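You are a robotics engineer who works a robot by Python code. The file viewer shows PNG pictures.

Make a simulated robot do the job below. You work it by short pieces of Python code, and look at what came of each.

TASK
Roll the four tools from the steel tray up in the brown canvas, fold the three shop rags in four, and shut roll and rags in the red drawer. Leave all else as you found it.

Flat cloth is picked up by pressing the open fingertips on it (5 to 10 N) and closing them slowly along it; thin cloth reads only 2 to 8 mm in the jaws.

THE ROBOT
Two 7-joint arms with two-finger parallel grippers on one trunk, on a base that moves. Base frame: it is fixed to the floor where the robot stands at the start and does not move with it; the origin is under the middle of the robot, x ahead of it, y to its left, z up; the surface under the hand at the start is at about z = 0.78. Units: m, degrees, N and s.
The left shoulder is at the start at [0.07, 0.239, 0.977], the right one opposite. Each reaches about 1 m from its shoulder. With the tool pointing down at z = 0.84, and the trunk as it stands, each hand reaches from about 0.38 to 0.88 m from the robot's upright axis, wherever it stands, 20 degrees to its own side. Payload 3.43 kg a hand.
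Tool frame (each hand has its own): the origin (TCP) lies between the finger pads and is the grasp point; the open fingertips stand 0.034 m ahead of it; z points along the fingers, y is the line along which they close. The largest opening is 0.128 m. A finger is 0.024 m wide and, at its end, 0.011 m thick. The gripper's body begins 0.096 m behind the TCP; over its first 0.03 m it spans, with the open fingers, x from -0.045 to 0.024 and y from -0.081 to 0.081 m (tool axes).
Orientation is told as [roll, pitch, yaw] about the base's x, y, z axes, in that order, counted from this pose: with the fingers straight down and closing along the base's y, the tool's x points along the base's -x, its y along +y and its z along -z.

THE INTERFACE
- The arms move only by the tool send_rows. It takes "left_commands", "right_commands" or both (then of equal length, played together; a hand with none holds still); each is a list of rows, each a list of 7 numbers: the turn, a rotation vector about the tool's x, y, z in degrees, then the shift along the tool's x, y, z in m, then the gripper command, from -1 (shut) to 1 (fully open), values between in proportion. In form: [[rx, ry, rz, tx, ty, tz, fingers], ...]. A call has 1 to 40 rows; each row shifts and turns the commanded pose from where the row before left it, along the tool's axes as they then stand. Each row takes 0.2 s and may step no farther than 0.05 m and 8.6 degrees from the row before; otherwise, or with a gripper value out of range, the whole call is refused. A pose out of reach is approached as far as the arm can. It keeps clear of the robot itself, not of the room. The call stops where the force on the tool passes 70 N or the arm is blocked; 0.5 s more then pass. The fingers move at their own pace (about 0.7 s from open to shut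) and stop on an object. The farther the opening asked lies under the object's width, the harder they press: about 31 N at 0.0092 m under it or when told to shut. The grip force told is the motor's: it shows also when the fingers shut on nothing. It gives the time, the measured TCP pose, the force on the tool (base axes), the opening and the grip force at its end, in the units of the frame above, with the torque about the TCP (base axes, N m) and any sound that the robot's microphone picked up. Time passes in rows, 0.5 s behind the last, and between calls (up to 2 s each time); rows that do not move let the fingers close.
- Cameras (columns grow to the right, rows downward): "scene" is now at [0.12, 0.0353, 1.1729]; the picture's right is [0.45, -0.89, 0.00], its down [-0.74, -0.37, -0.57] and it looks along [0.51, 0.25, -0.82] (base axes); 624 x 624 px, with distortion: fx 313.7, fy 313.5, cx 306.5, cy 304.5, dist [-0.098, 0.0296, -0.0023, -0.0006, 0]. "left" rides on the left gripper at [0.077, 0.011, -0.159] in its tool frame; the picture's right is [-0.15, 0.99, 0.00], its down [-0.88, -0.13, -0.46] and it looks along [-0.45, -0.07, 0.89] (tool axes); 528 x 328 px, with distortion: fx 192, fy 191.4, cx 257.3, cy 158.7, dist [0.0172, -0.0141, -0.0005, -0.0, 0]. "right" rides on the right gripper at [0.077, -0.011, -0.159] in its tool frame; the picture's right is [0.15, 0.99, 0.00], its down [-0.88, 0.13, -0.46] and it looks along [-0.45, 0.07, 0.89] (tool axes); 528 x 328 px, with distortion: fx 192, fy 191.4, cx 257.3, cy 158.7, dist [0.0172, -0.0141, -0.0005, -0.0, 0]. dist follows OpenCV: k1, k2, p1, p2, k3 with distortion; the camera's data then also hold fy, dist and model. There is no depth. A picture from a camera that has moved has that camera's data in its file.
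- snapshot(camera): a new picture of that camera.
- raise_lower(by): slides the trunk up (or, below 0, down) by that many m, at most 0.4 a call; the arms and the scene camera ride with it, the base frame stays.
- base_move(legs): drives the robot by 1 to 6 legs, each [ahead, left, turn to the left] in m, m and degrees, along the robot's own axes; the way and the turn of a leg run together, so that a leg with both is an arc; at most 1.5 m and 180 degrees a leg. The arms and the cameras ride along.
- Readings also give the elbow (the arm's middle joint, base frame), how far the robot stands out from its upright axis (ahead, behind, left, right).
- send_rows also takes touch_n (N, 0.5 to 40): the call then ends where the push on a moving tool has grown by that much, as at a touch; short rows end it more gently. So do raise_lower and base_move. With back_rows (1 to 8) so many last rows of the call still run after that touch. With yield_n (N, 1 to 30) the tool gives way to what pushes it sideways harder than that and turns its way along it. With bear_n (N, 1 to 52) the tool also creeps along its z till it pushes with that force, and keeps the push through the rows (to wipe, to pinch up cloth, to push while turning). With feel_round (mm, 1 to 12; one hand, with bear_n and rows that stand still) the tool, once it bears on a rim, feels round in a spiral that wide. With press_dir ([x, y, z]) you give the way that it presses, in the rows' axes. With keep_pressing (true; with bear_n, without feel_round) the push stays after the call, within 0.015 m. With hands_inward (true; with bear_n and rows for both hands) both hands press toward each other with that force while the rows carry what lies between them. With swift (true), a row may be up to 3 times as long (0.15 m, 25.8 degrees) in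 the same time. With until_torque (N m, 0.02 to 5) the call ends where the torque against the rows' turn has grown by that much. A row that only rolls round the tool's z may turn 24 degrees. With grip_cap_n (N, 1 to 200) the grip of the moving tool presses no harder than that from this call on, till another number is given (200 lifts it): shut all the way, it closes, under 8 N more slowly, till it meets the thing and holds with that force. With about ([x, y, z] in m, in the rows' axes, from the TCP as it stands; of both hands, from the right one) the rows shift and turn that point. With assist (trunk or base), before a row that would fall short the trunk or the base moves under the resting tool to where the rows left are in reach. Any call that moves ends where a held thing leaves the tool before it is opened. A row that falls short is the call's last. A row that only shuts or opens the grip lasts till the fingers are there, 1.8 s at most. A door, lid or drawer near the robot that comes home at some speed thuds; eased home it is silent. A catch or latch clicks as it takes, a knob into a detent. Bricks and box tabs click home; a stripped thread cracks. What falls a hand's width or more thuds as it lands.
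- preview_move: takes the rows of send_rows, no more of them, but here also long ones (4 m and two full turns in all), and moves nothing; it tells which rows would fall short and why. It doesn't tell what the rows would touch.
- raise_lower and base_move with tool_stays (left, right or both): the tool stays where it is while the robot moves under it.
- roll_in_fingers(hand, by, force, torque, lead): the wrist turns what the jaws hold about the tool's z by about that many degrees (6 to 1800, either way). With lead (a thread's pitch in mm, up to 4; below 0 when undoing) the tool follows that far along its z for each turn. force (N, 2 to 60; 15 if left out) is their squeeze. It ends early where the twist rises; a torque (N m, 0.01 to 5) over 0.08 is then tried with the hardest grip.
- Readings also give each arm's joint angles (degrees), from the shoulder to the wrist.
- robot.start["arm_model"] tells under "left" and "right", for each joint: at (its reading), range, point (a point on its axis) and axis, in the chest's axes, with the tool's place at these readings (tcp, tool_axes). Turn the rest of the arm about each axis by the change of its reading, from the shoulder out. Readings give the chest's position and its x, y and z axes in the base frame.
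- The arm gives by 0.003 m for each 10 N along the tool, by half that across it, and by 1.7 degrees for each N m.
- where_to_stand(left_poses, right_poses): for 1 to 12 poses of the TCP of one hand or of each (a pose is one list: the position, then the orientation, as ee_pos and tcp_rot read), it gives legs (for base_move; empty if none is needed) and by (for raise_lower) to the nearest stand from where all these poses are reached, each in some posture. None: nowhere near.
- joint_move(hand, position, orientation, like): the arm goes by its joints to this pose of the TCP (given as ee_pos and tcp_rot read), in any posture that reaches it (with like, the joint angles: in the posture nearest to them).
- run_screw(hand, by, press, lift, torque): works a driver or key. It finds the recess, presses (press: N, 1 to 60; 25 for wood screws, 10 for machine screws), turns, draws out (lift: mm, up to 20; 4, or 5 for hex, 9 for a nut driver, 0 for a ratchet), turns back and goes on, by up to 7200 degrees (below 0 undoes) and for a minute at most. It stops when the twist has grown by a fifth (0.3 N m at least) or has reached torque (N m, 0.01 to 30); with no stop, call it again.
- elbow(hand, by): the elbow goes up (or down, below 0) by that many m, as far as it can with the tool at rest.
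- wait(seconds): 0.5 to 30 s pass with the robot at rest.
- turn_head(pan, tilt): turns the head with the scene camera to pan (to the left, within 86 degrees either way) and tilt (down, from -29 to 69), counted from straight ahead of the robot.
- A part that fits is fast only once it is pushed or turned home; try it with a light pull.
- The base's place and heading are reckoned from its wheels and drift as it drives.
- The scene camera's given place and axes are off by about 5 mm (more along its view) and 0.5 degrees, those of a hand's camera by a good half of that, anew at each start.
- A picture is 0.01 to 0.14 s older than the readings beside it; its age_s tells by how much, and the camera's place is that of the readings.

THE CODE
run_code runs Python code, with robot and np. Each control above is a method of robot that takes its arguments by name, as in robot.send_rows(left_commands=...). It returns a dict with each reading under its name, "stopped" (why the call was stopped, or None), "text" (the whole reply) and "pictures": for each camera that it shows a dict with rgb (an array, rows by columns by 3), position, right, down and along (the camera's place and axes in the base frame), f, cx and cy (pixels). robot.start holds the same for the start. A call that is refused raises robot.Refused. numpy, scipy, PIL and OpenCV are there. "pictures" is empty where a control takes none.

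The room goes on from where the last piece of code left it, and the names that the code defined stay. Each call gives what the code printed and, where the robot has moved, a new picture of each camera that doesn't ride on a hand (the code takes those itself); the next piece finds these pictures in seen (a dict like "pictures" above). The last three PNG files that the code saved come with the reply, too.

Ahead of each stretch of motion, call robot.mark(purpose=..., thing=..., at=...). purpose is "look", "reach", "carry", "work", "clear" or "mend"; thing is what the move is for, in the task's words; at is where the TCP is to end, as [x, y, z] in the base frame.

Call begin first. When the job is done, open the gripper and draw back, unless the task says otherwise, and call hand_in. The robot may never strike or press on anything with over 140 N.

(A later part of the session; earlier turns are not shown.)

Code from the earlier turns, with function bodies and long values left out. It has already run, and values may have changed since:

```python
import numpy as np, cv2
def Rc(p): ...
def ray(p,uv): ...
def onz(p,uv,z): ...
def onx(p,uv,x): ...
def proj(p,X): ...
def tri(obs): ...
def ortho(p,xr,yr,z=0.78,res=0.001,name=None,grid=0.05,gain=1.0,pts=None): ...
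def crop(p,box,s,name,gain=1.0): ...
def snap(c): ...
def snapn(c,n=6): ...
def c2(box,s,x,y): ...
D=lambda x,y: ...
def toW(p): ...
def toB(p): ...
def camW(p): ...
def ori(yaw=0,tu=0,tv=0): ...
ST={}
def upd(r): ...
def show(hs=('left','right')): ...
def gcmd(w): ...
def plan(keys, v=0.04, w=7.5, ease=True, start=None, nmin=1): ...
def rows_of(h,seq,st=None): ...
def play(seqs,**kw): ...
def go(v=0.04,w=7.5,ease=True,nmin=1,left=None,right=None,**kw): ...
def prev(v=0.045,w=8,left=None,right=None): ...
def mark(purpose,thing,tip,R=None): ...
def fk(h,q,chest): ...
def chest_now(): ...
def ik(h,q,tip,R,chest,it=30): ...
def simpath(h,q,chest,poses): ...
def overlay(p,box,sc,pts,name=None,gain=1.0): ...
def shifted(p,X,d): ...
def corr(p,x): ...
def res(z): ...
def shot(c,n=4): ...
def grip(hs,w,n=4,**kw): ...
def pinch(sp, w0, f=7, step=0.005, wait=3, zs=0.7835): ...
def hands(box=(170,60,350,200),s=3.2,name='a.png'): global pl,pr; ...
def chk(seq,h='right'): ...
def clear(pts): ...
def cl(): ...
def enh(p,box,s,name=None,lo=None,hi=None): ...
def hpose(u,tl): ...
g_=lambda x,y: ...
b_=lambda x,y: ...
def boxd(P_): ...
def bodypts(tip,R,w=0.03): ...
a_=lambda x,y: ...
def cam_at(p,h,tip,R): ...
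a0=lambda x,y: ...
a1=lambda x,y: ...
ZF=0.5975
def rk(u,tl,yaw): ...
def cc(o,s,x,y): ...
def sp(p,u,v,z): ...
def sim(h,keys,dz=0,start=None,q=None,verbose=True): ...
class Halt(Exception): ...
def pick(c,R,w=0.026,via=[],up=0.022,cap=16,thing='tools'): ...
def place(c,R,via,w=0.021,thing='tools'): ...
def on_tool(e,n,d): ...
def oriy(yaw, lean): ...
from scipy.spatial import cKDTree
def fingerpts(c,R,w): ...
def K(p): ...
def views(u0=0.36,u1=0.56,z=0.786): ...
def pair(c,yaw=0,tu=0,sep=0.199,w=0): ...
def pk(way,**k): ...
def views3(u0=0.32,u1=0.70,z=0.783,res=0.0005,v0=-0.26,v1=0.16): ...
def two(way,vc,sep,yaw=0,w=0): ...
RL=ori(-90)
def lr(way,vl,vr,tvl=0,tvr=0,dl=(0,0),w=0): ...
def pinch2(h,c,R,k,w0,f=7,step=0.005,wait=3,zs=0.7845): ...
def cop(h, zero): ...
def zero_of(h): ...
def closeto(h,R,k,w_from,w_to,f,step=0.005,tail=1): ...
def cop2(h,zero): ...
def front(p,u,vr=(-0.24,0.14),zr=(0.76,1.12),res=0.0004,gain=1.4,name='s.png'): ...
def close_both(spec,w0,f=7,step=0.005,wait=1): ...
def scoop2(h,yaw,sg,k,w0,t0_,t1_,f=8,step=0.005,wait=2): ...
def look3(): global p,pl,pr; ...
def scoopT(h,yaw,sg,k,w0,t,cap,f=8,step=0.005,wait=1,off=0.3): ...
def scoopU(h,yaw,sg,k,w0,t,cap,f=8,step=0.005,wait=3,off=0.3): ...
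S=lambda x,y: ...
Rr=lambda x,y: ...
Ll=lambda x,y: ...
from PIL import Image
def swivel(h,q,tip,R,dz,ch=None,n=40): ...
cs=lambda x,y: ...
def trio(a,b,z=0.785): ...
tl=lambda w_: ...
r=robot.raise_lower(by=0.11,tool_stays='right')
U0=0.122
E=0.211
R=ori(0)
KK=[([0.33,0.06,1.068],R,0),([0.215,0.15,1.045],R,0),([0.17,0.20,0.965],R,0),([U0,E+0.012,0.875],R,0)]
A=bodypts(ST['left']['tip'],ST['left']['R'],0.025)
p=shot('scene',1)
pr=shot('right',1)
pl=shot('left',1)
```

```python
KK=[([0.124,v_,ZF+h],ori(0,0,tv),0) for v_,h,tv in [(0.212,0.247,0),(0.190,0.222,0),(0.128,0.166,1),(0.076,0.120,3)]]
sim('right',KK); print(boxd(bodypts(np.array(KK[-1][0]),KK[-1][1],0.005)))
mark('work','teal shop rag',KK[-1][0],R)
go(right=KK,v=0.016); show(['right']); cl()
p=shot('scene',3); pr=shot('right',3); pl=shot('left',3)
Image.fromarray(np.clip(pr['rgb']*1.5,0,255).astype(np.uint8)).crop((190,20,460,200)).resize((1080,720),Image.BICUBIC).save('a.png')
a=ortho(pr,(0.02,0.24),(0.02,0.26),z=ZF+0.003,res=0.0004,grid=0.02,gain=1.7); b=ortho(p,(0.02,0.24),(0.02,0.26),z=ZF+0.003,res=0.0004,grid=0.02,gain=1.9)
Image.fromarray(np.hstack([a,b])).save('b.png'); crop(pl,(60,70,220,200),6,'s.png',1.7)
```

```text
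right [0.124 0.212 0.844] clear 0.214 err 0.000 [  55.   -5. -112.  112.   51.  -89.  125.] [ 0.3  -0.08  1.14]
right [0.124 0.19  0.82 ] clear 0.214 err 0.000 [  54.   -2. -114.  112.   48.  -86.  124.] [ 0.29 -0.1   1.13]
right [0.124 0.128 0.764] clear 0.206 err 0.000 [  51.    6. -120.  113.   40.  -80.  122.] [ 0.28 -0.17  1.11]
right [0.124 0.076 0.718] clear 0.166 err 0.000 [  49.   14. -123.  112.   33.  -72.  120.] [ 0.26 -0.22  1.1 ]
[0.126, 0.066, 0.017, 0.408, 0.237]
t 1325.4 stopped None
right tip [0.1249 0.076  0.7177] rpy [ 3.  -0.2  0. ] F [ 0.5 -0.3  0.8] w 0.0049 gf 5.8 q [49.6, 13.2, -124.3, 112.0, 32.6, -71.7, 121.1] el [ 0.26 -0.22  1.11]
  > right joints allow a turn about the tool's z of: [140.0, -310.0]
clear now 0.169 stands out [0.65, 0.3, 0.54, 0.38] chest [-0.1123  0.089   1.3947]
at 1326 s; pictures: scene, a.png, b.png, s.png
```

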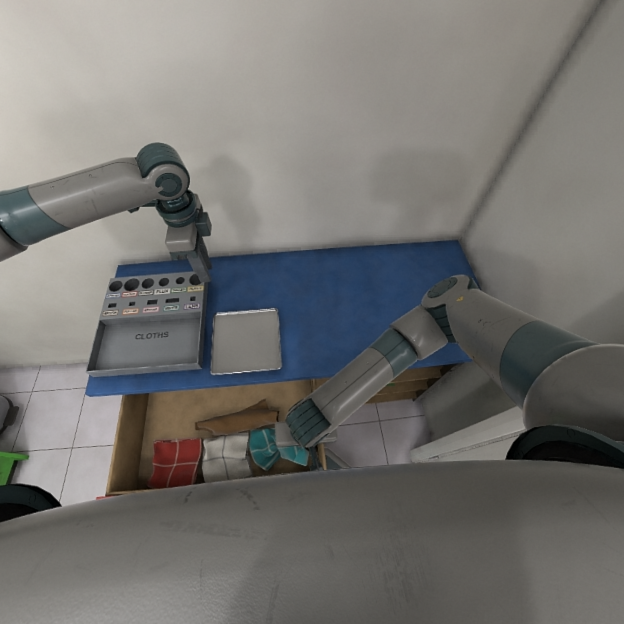

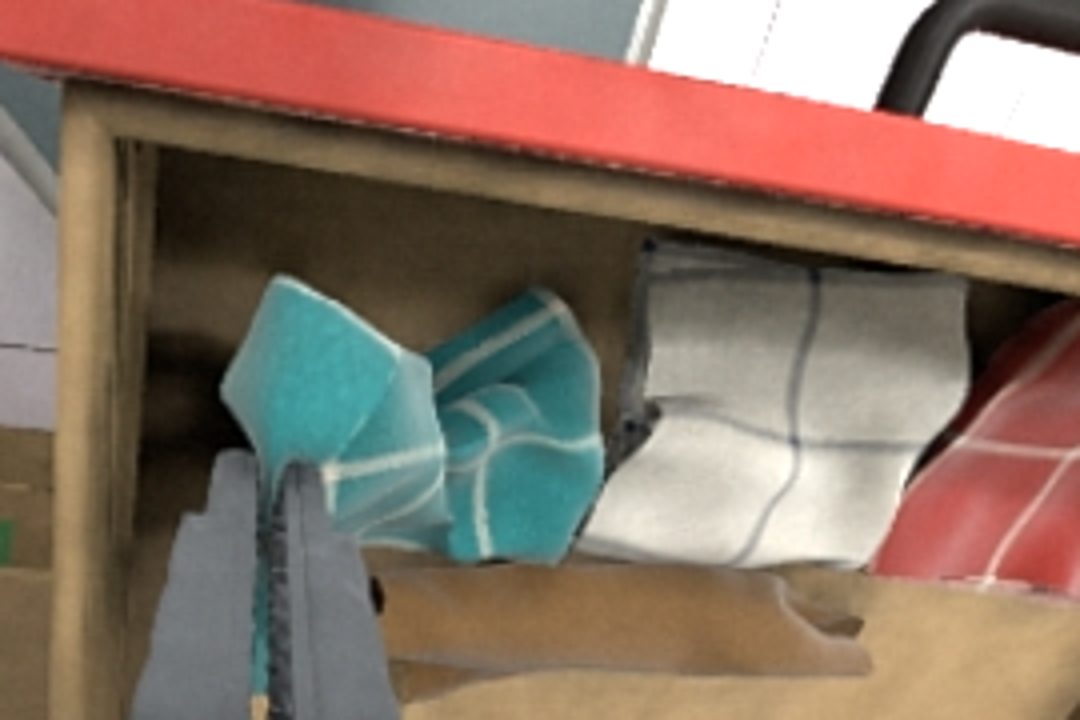

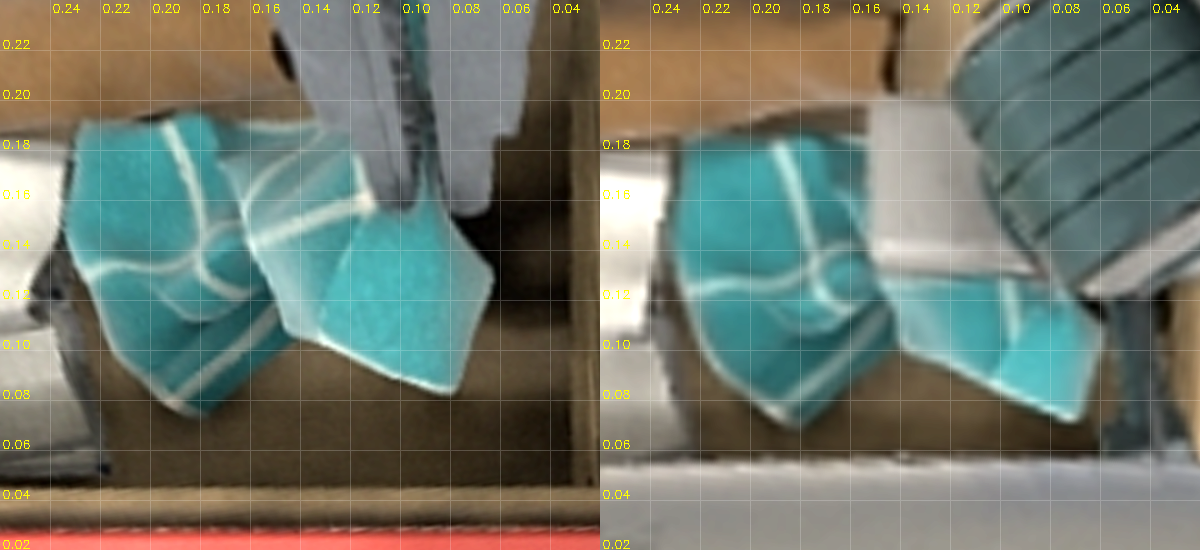

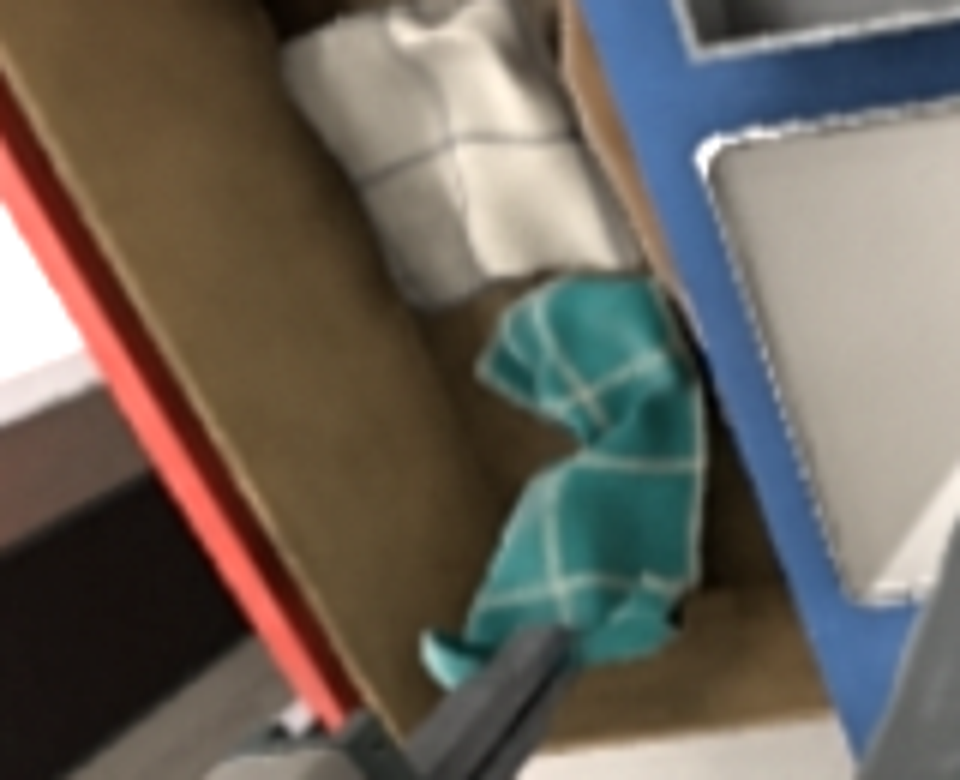

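```python
KK=[([0.116,0.070,ZF+0.145],ori(0,0,0),0),([0.114,0.070,ZF+0.168],ori(0,0,0),0)]
mark('mend','teal shop rag',KK[-1][0],R)
go(right=KK,v=0.01); show(['right'])
def look_dr():
    global p,pr,pl
    p=shot('scene',3); pr=shot('right',3); pl=shot('left',3)
    Image.fromarray(np.clip(pr['rgb']*1.5,0,255).astype(np.uint8)).crop((170,20,440,200)).resize((1080,720),Image.BICUBIC).save('a.png')
    a=ortho(pr,(0.02,0.24),(0.02,0.26),z=ZF+0.003,res=0.0004,grid=0.02,gain=1.7); b=ortho(p,(0.02,0.24),(0.02,0.26),z=ZF+0.003,res=0.0004,grid=0.02,gain=1.9)
    Image.fromarray(np.hstack([a,b])).save('b.png'); crop(pl,(60,70,220,200),6,'s.png',1.7)
look_dr()
```

```text
t 1327.3 stopped None
right tip [0.1139 0.0695 0.7651] rpy [-0.1  0.2  0. ] F [ 0.4 -0.   0.3] w 0.0049 gf 5.4 q [52.1, 12.1, -123.0, 119.4, 37.0, -80.1, 124.3] el [ 0.28 -0.21  1.12]
  > right joints allow a turn about the tool's z of: [140.0, -320.0]
at 1327 s; pictures: scene, a.png, b.png, s.png
```

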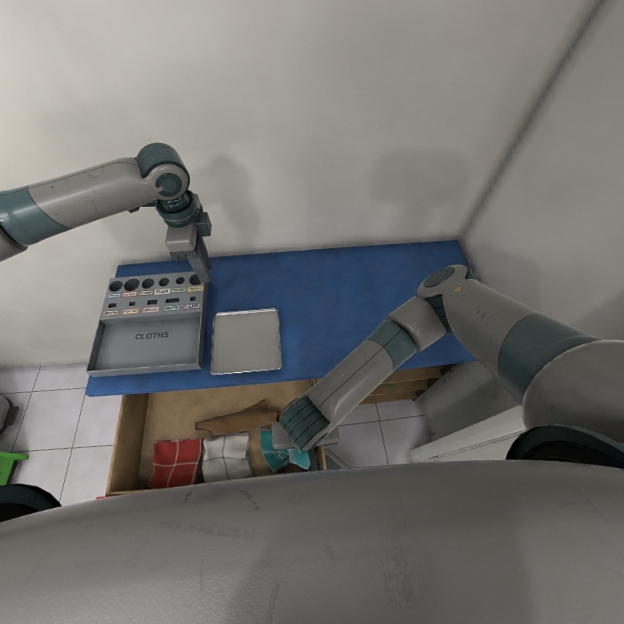

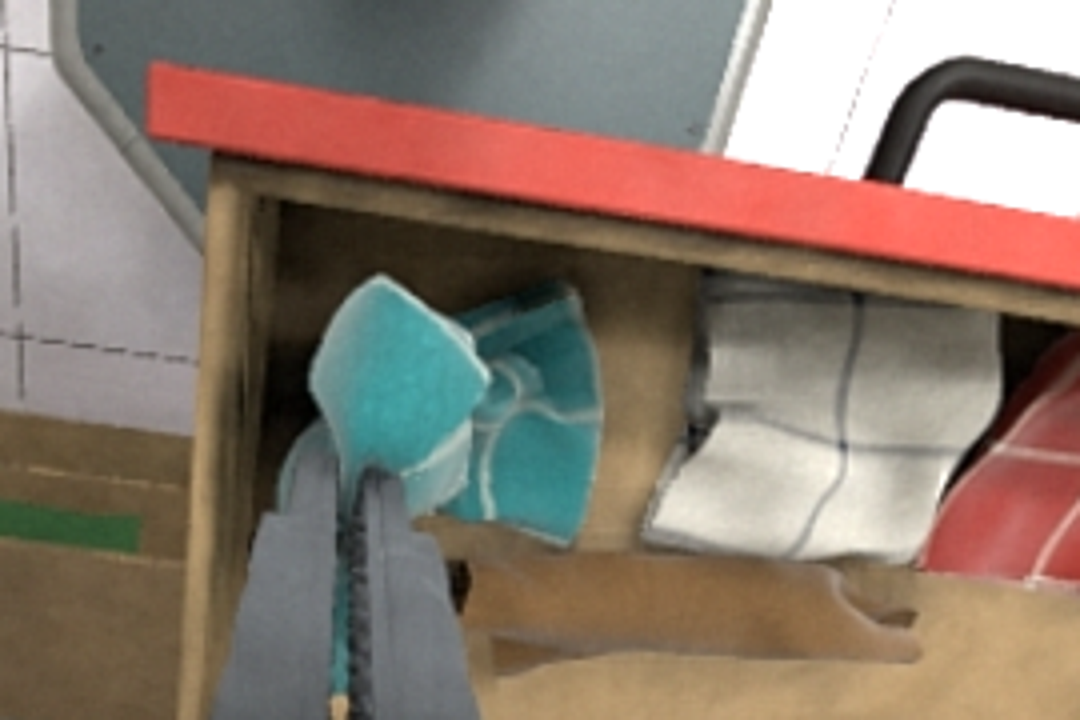

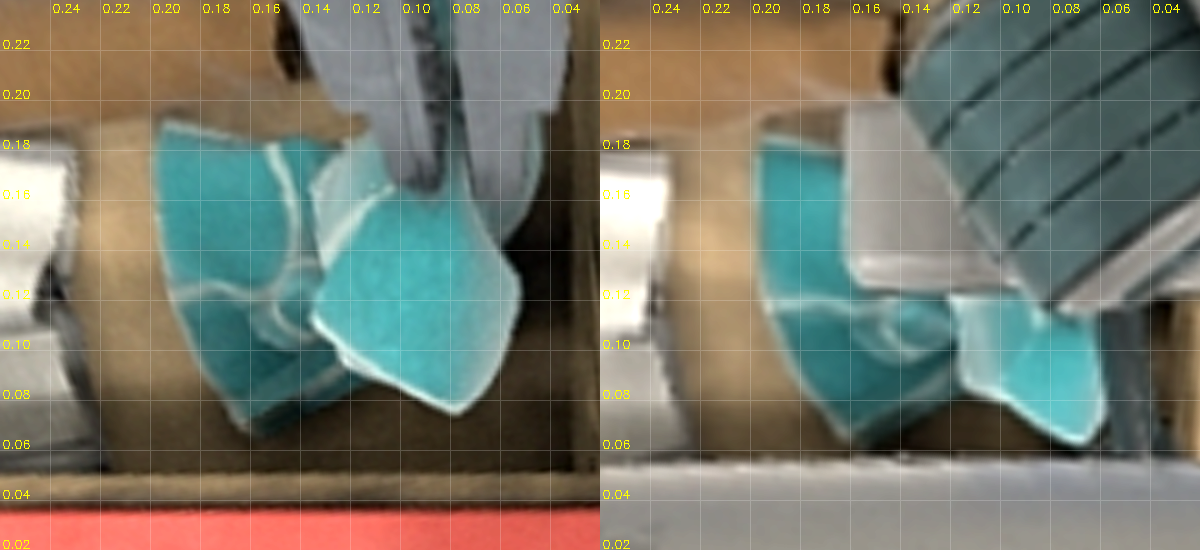

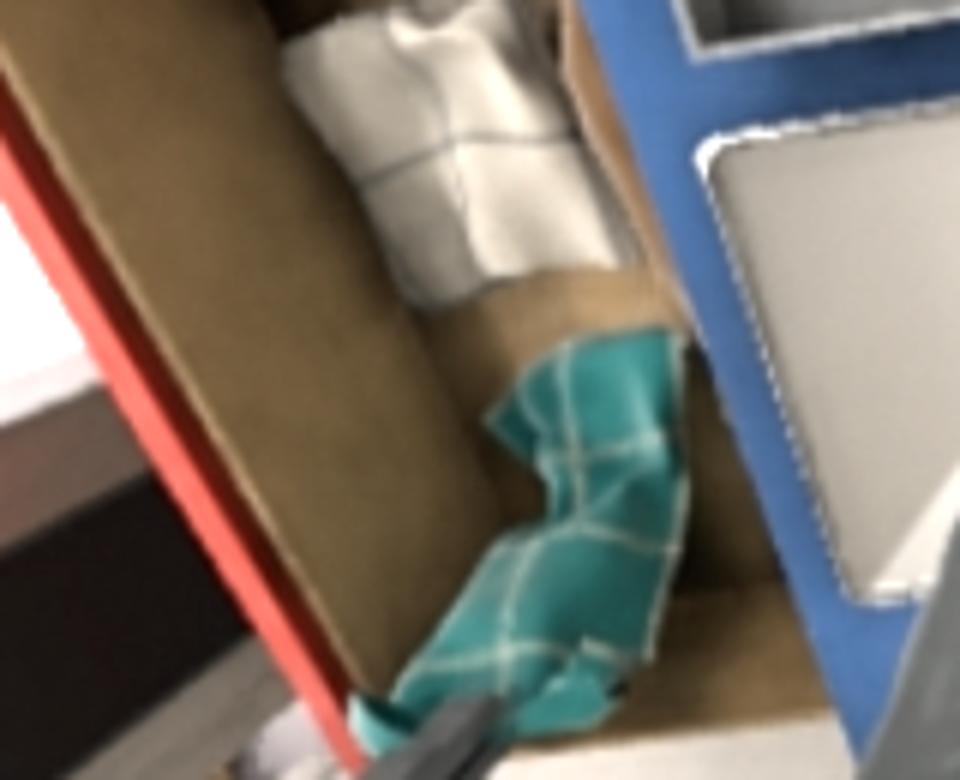

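```python
KK=[([0.117,0.11,ZF+0.215],ori(-3),0),([0.12,0.16,ZF+0.262],ori(-10),0),([0.122,0.212,ZF+0.28],ori(-18),0)]
sim('right',KK); prev(right=KK)
mark('mend','teal shop rag',KK[-1][0],KK[-1][1])
go(right=KK,v=0.016); show(['right'])
```

```text
right [0.117 0.11  0.812] clear 0.185 err 0.000 [  54.    7. -118.  121.   43.  -86.  129.] [ 0.29 -0.17  1.13]
right [0.12 0.16 0.86] clear 0.209 err 0.000 [  54.    1. -111.  121.   49.  -93.  136.] [ 0.3  -0.13  1.14]
right [0.122 0.212 0.878] clear 0.213 err 0.000 [  53.   -5. -106.  115.   52.  -96.  142.] [ 0.29 -0.08  1.13]
5 rows: every row is in reach
t 1330.6 stopped None
right tip [0.122  0.2124 0.8777] rpy [ -0.   -0.3 -18. ] F [ 0.7 -0.3  0.5] w 0.0046 gf 5.5 q [53.2, -5.1, -106.4, 116.0, 51.5, -96.3, 142.7] el [ 0.29 -0.08  1.13]
  > right joints allow a turn about the tool's z of: [50.0, -330.0]
at 1331 s; pictures: scene
```

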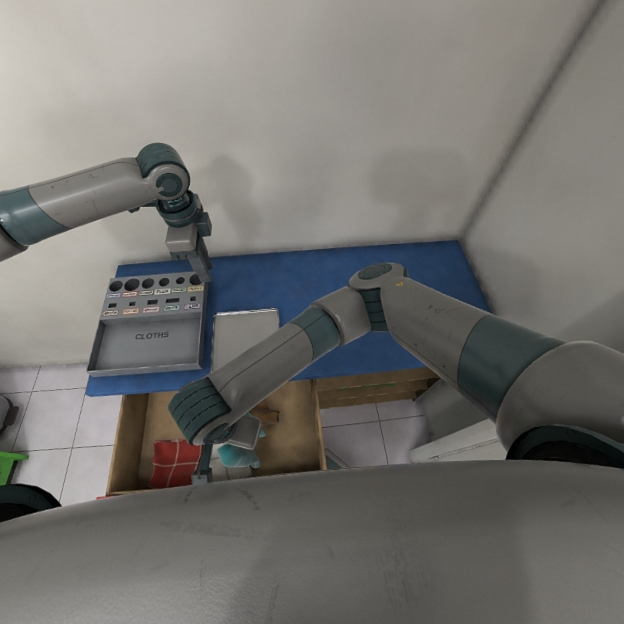

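```python
p=shot('scene',3); pr=shot('right',3); pl=shot('left',3)
crop(pr,(170,40,370,200),5,'a.png',1.5); crop(p,(190,390,340,490),7,'s.png',1.7); crop(pl,(20,40,220,200),5,'b.png',1.7)
```

```text
at 1332 s; pictures: a.png, s.png, b.png
```

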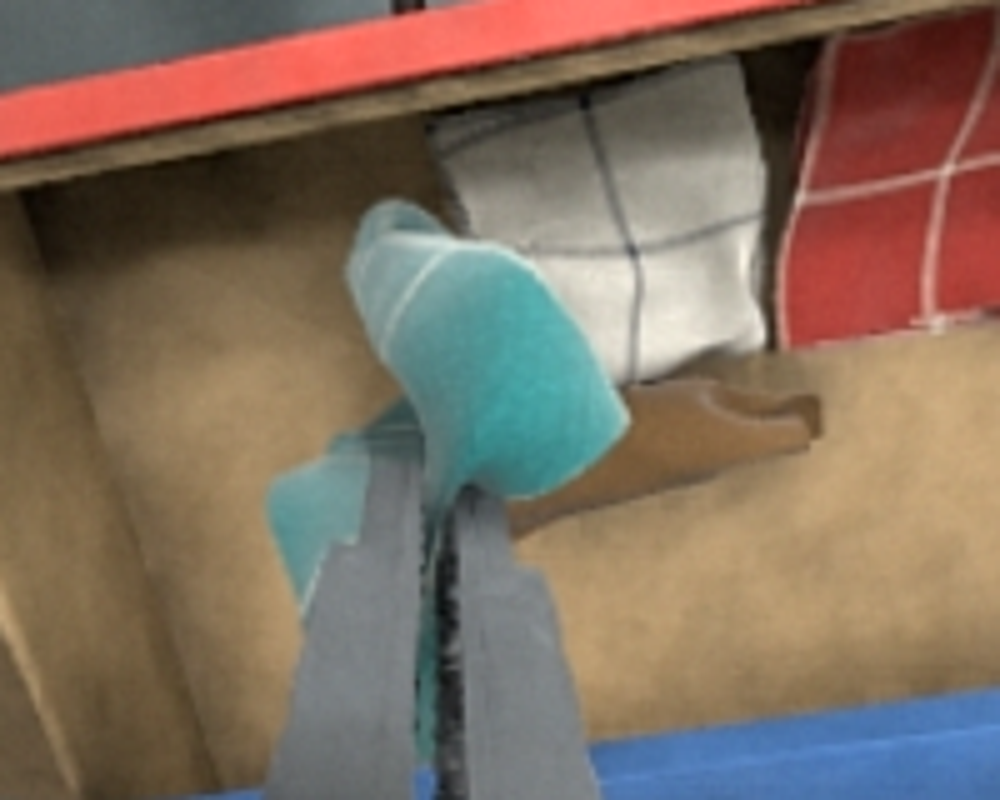

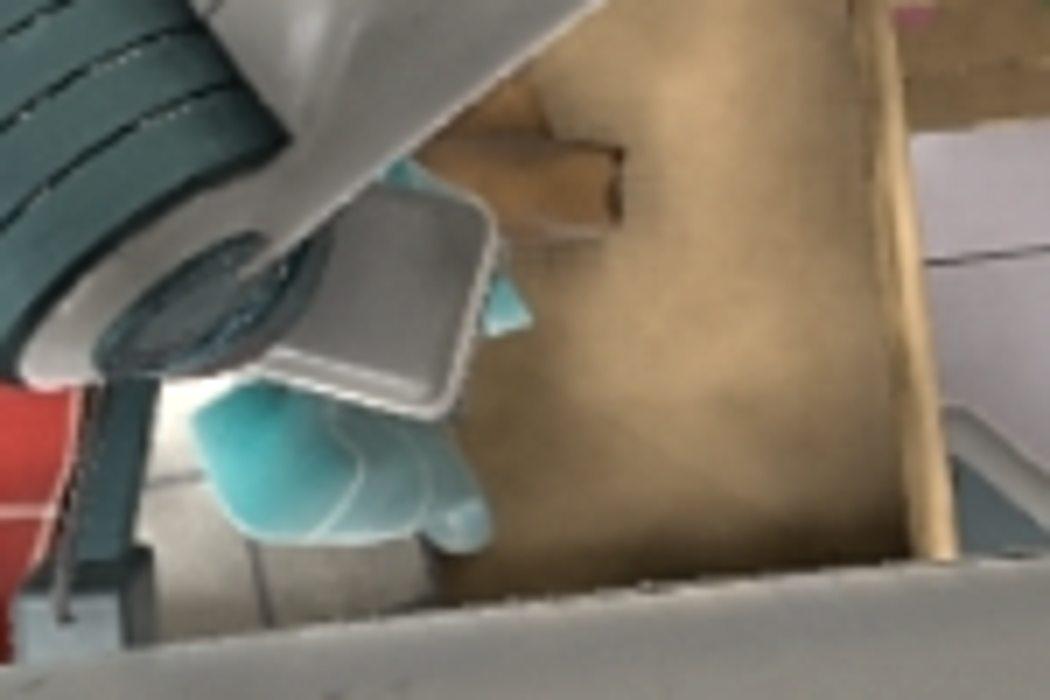

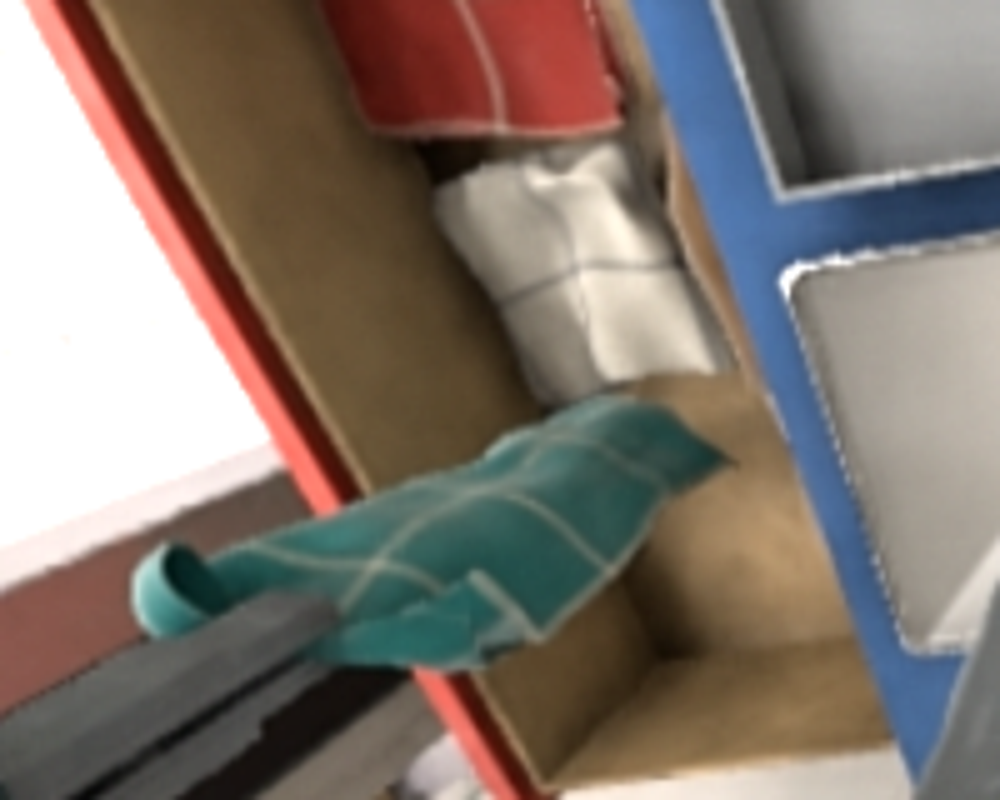

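```python
print('tube end',tri([(p,c2((190,390),7,462,548)),(pr,c2((170,40),5,392,205))]))
for z in (0.625,0.635,0.645):
    print(z,'head',onz(p,c2((190,390),7,462,548),z).round(3),'right',onz(pr,c2((170,40),5,392,205),z).round(3),'far corner L',onz(pl,c2((20,40),5,732,461),z).round(3),'edge L',onz(pl,c2((20,40),5,650,403),z).round(3))
print('A',tri([(p,c2((190,390),7,530,322)),(pr,c2((170,40),5,272,482))]))
```

```text
tube end (array([0.0736, 0.2032, 0.6741]), [array([-0. , -0.2]), array([-0.1, -0.3])])
0.625 head [0.076 0.21  0.625] right [0.078 0.2   0.625] far corner L [0.168 0.182 0.625] edge L [0.133 0.225 0.625]
0.635 head [0.076 0.208 0.635] right [0.077 0.201 0.635] far corner L [0.174 0.185 0.635] edge L [0.139 0.227 0.635]
0.645 head [0.075 0.207 0.645] right [0.077 0.201 0.645] far corner L [0.179 0.188 0.645] edge L [0.145 0.229 0.645]
A (array([0.1335, 0.1612, 0.8006]), [array([0.1, 0.1]), array([0.1, 0.2])])
at 1332 s; pictures: none, as the robot has not moved
```

```python
KK=[([u_,v_,ZF+h],ori(yw),0) for u_,v_,h,yw in [(0.120,0.222,0.252,-18),(0.120,0.187,0.231,-15),(0.120,0.13,0.196,-8),(0.119,0.085,0.16,-3),(0.119,0.069,0.125,0)]]
print(boxd(bodypts(np.array(KK[-1][0]),KK[-1][1],0.005)))
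mark('work','teal shop rag',KK[-1][0],R)
go(right=KK,v=0.014); show(['right']); look_dr()
```

```text
[0.135, 0.061, 0.016, 0.408, 0.24]
t 1335.9 stopped None
right tip [0.1187 0.0691 0.7224] rpy [-0.1  0.2  0. ] F [1.  0.6 1. ] w 0.0046 gf 5.0 q [49.8, 12.0, -124.5, 112.3, 35.1, -74.9, 121.7] el [ 0.27 -0.21  1.11]
  > right joints allow a turn about the tool's z of: [140.0, -310.0]
at 1336 s; pictures: scene, a.png, b.png, s.png
```

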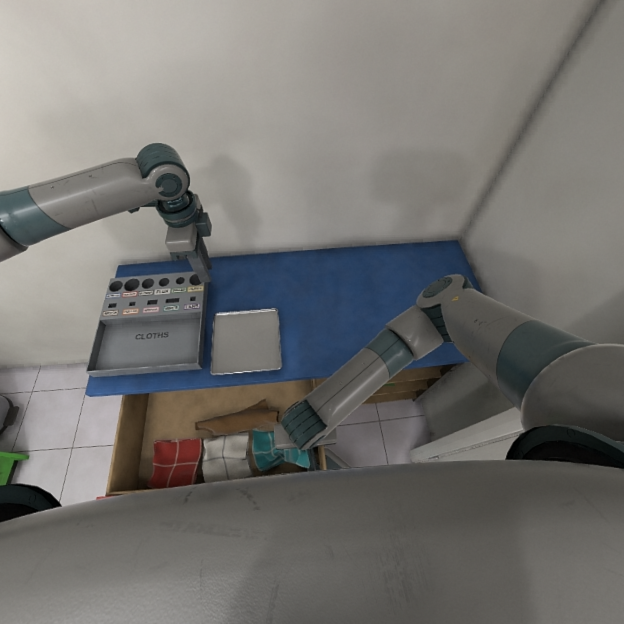

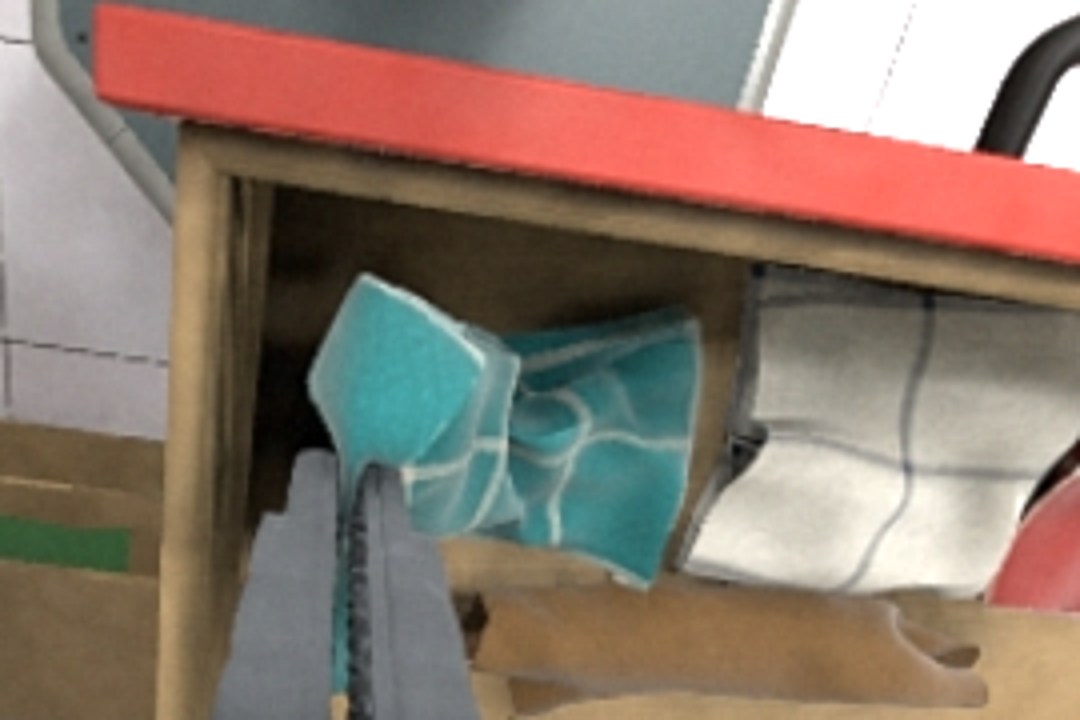

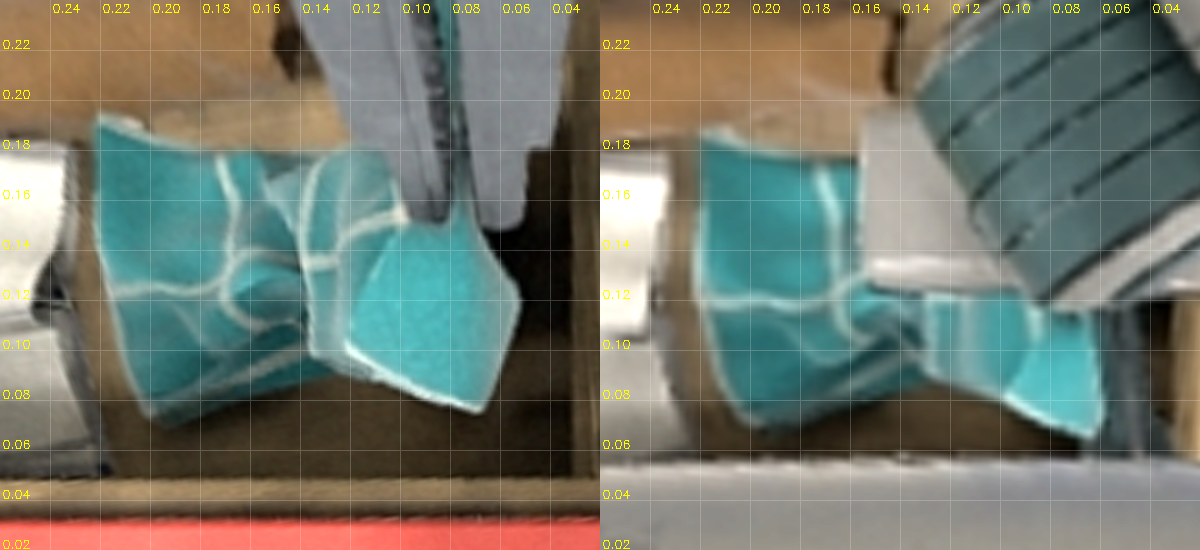

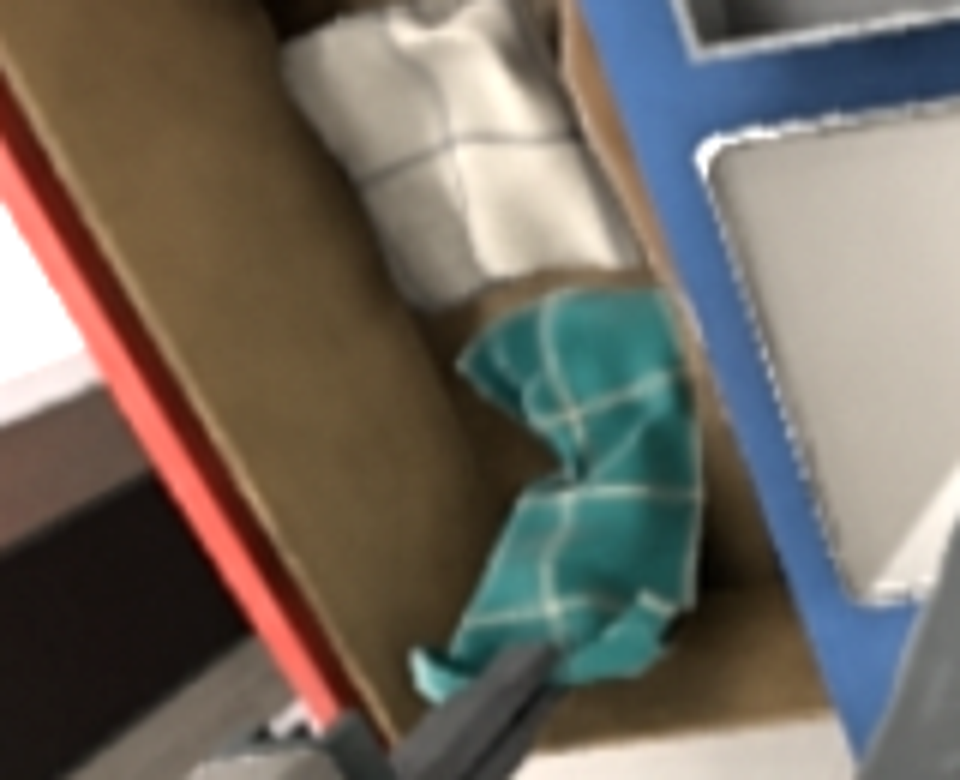

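```python
KK=[([0.119,0.063,ZF+0.105],ori(0,0,-5),0),([0.119,0.060,ZF+0.085],ori(0,0,-9),0)]
for k in KK: print(boxd(bodypts(np.array(k[0]),k[1],0.005)))
sim('right',KK)
mark('work','teal shop rag',KK[-1][0],KK[-1][1])
go(right=KK,v=0.008); show(['right']); look_dr()
```

```text
[0.123, 0.061, 0.008, 0.397, 0.234]
[0.115, 0.061, 0.007, 0.387, 0.226]
right [0.119 0.063 0.702] clear 0.184 err 0.000 [  47.   10. -123.  107.   37.  -78.  119.] [ 0.26 -0.2   1.09]
right [0.119 0.06  0.682] clear 0.195 err 0.000 [  45.    8. -123.  102.   39.  -80.  117.] [ 0.25 -0.18  1.08]
t 1337.7 stopped None
right tip [0.1196 0.0605 0.6827] rpy [-8.9  0.  -0.1] F [ 0.4 -0.4  0.3] w 0.0046 gf 5.2 q [47.4, 6.6, -125.9, 102.3, 40.3, -77.8, 119.6] el [ 0.26 -0.17  1.09]
  > right joints allow a turn about the tool's z of: [140.0, -310.0]
at 1338 s; pictures: scene, a.png, b.png, s.png
```

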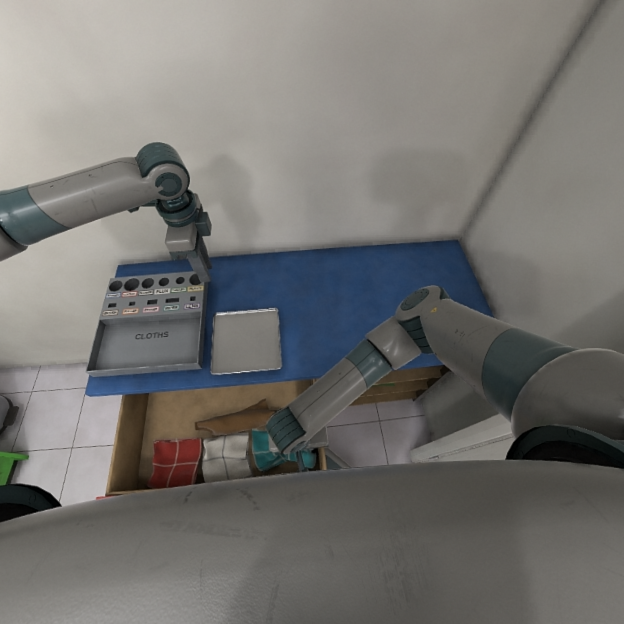

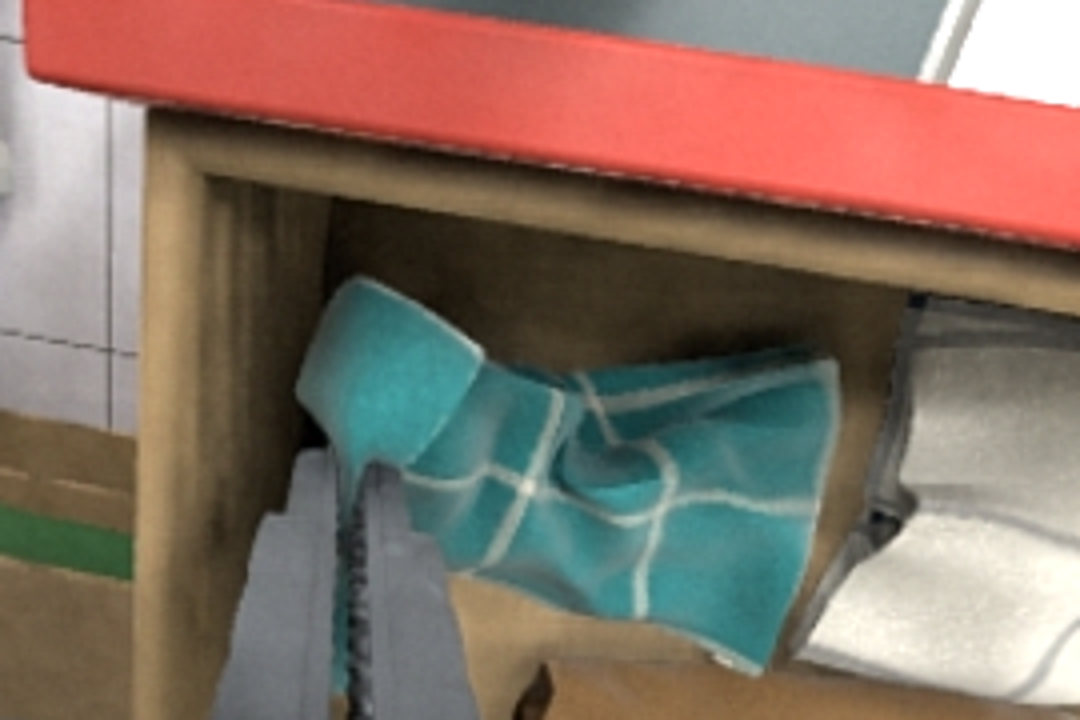

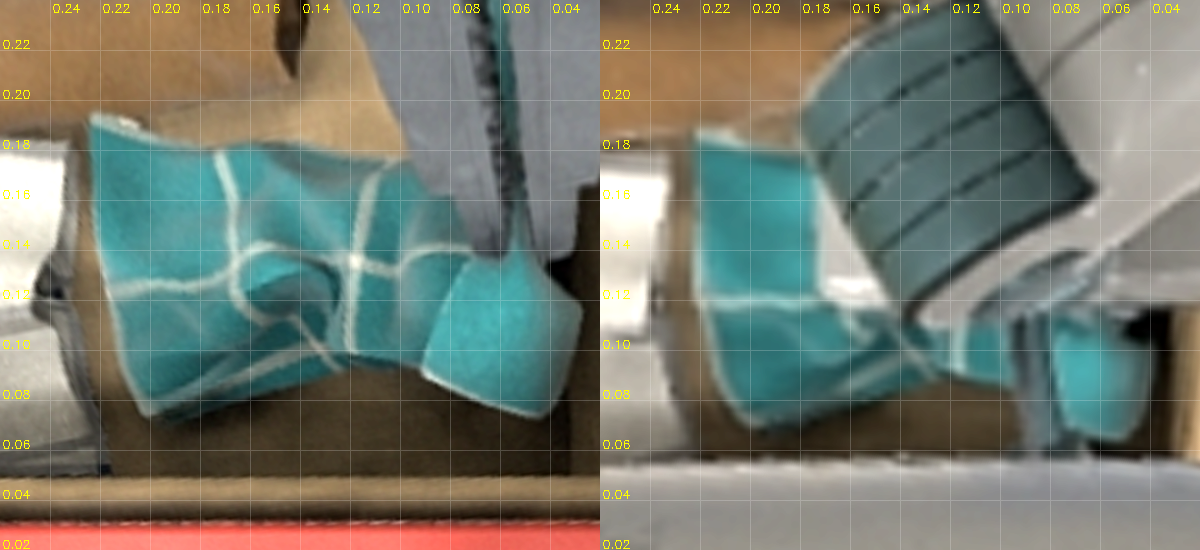

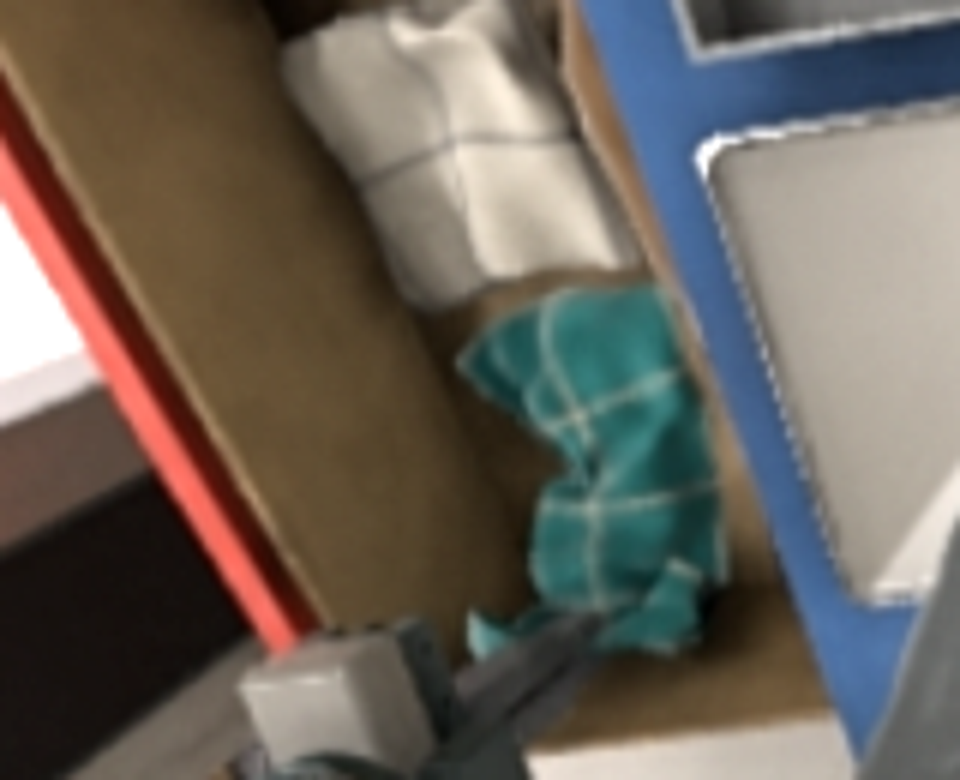

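```python
R=ori(0)
K1=[([0.12,0.085,0.75],ori(0,0,-3),0),([0.13,0.13,0.85],R,0),([0.17,0.15,0.965],R,0),([0.215,0.13,1.045],R,0),([0.34,0.07,1.07],R,0),([0.52,0.085,1.055],R,0)]
for u_ in (0.50,0.52):
    K2=[([u_,0.085,1.03],R,0),([u_,0.04,1.0],R,0),([u_,-0.05,0.925],R,0),([u_,-0.13,0.85],R,0),([u_,-0.19,0.805],R,0)]
    sim('right',K1+K2)
    sim('left',[([u_-0.03,0.05,0.88],RL,0),([u_-0.06,-0.07,0.783],ori(-90,0,-10),0),([u_-0.06,0.03,0.783],ori(-90,0,-10),0)])
prev(right=K1+K2)
A=bodypts(ST['left']['tip'],ST['left']['R'],0.025)
for k in K1+K2: print(round(cKDTree(A).query(bodypts(np.array(k[0]),k[1],0.0))[0].min(),3),end=' ')
```

```text
right [0.12  0.085 0.75 ] clear 0.191 err 0.000 [  50.    9. -121.  114.   40.  -82.  121.] [ 0.27 -0.19  1.11]
right [0.13 0.13 0.85] clear 0.196 err 0.000 [  56.    5. -113.  123.   48.  -90.  125.] [ 0.31 -0.16  1.14]
right [0.17  0.15  0.965] clear 0.212 err 0.000 [  66.    3. -101.  128.   64.  -96.  126.] [ 0.35 -0.14  1.21]
right [0.215 0.13  1.045] clear 0.206 err 0.000 [ 74.   7. -91. 130.  76. -98. 123.] [ 0.37 -0.17  1.28]
right [0.34 0.07 1.07] clear 0.156 err 0.000 [ 79.  20. -87. 120.  81. -95.  99.] [ 0.36 -0.27  1.32]
right [0.52  0.085 1.055] clear 0.140 err 0.000 [ 81.  14. -86.  84.  81. -91.  70.] [ 0.37 -0.22  1.33]
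right [0.5   0.085 1.03 ] clear 0.150 err 0.000 [ 78.  15. -87.  88.  79. -89.  73.] [ 0.37 -0.23  1.31]
right [0.5  0.04 1.  ] clear 0.156 err 0.000 [ 76.  20. -89.  90.  77. -87.  71.] [ 0.36 -0.27  1.3 ]
right [ 0.5   -0.05   0.925] clear 0.110 err 0.000 [ 71.  29. -91.  91.  73. -80.  63.] [ 0.32 -0.33  1.26]
right [ 0.5  -0.13  0.85] clear 0.074 err 0.000 [ 65.  35. -93.  85.  70. -72.  54.] [ 0.29 -0.37  1.24]
right [ 0.5   -0.19   0.805] clear 0.054 err 0.000 [ 61.  38. -93.  80.  70. -66.  47.] [ 0.27 -0.39  1.22]
left [0.47 0.05 0.88] clear 0.190 err 0.000 [ 65.   8. -90.  79.  66. -82. -18.] [0.34 0.36 1.21]
left [ 0.44  -0.07   0.783] clear 0.195 err 0.000 [ 55.  -4. -91.  61.  62. -66. -22.] [0.3  0.27 1.15]
left [0.44  0.03  0.783] clear 0.220 err 0.000 [ 55.  10. -91.  75.  61. -66. -21.] [0.3  0.37 1.15]
right [0.12  0.085 0.75 ] clear 0.191 err 0.000 [  50.    9. -121.  114.   40.  -82.  121.] [ 0.27 -0.19  1.11]
right [0.13 0.13 0.85] clear 0.196 err 0.000 [  56.    5. -113.  123.   48.  -90.  125.] [ 0.31 -0.16  1.14]
right [0.17  0.15  0.965] clear 0.212 err 0.000 [  66.    3. -101.  128.   64.  -96.  126.] [ 0.35 -0.14  1.21]
right [0.215 0.13  1.045] clear 0.206 err 0.000 [ 74.   7. -91. 130.  76. -98. 123.] [ 0.37 -0.17  1.28]
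right [0.34 0.07 1.07] clear 0.156 err 0.000 [ 79.  20. -87. 120.  81. -95.  99.] [ 0.36 -0.27  1.32]
right [0.52  0.085 1.055] clear 0.140 err 0.000 [ 81.  14. -86.  84.  81. -91.  70.] [ 0.37 -0.22  1.33]
right [0.52  0.085 1.03 ] clear 0.140 err 0.000 [ 79.  14. -87.  83.  79. -89.  70.] [ 0.37 -0.22  1.31]
right [0.52 0.04 1.  ] clear 0.140 err 0.000 [ 77.  19. -88.  86.  77. -86.  67.] [ 0.36 -0.26  1.3 ]
right [ 0.52  -0.05   0.925] clear 0.118 err 0.000 [ 71.  28. -91.  86.  74. -80.  60.] [ 0.33 -0.32  1.26]
right [ 0.52 -0.13  0.85] clear 0.084 err 0.000 [ 65.  33. -92.  81.  71. -72.  51.] [ 0.3  -0.36  1.24]
right [ 0.52  -0.19   0.805] clear 0.065 err 0.000 [ 62.  36. -92.  75.  72. -66.  43.] [ 0.28 -0.38  1.22]
left [0.49 0.05 0.88] clear 0.170 err 0.000 [ 65.   7. -90.  74.  67. -81. -21.] [0.34 0.35 1.22]
left [ 0.46  -0.07   0.783] clear 0.175 err 0.000 [ 56.  -5. -90.  56.  63. -65. -26.] [0.3  0.26 1.16]
left [0.46  0.03  0.783] clear 0.200 err 0.000 [ 56.   8. -90.  71.  63. -66. -25.] [0.31 0.36 1.15]
25 rows: every row is in reach
0.25 0.22 0.17 0.126 0.07 0.055 0.055 0.098 0.191 0.288 0.359
at 1338 s; pictures: scene
```

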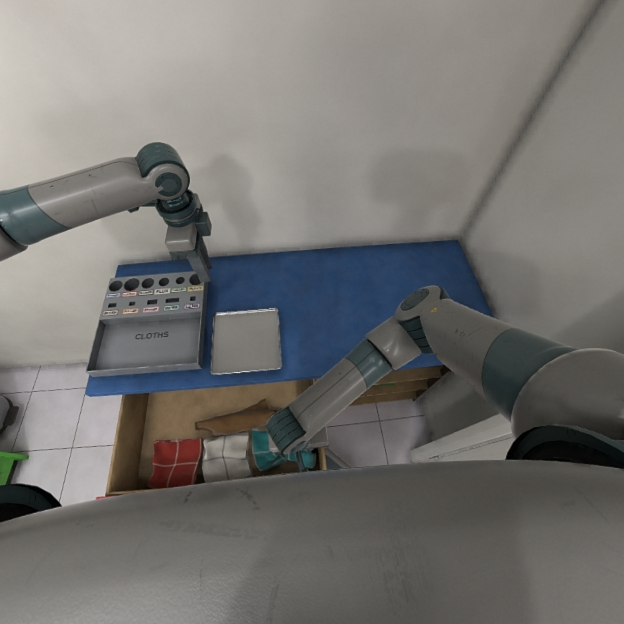

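```python
mark('mend','teal shop rag',K2[-1][0],R)
K1[-1]=([0.50,0.08,1.06],R,0)
go(right=K1+[([0.52,0.085,1.04],R,0)],v=0.024); show(['right'])
p=shot('scene',1); crop(p,(240,220,350,360),7,'s.png',1.5)
pr=shot('right',1); crop(pr,(190,40,360,200),5.5,'a.png',1.5)
```

```text
t 1344.9 stopped None
right tip [0.5196 0.0851 1.0407] rpy [-0.1 -0.2  0. ] F [ 0.3 -0.3  0.4] w 0.0046 gf 5.3 q [81.1, 14.3, -88.9, 84.9, 81.0, -88.0, 71.0] el [ 0.37 -0.22  1.33]
  > right joints allow a turn about the tool's z of: [100.0, -240.0]
at 1345 s; pictures: scene, s.png, a.png
```

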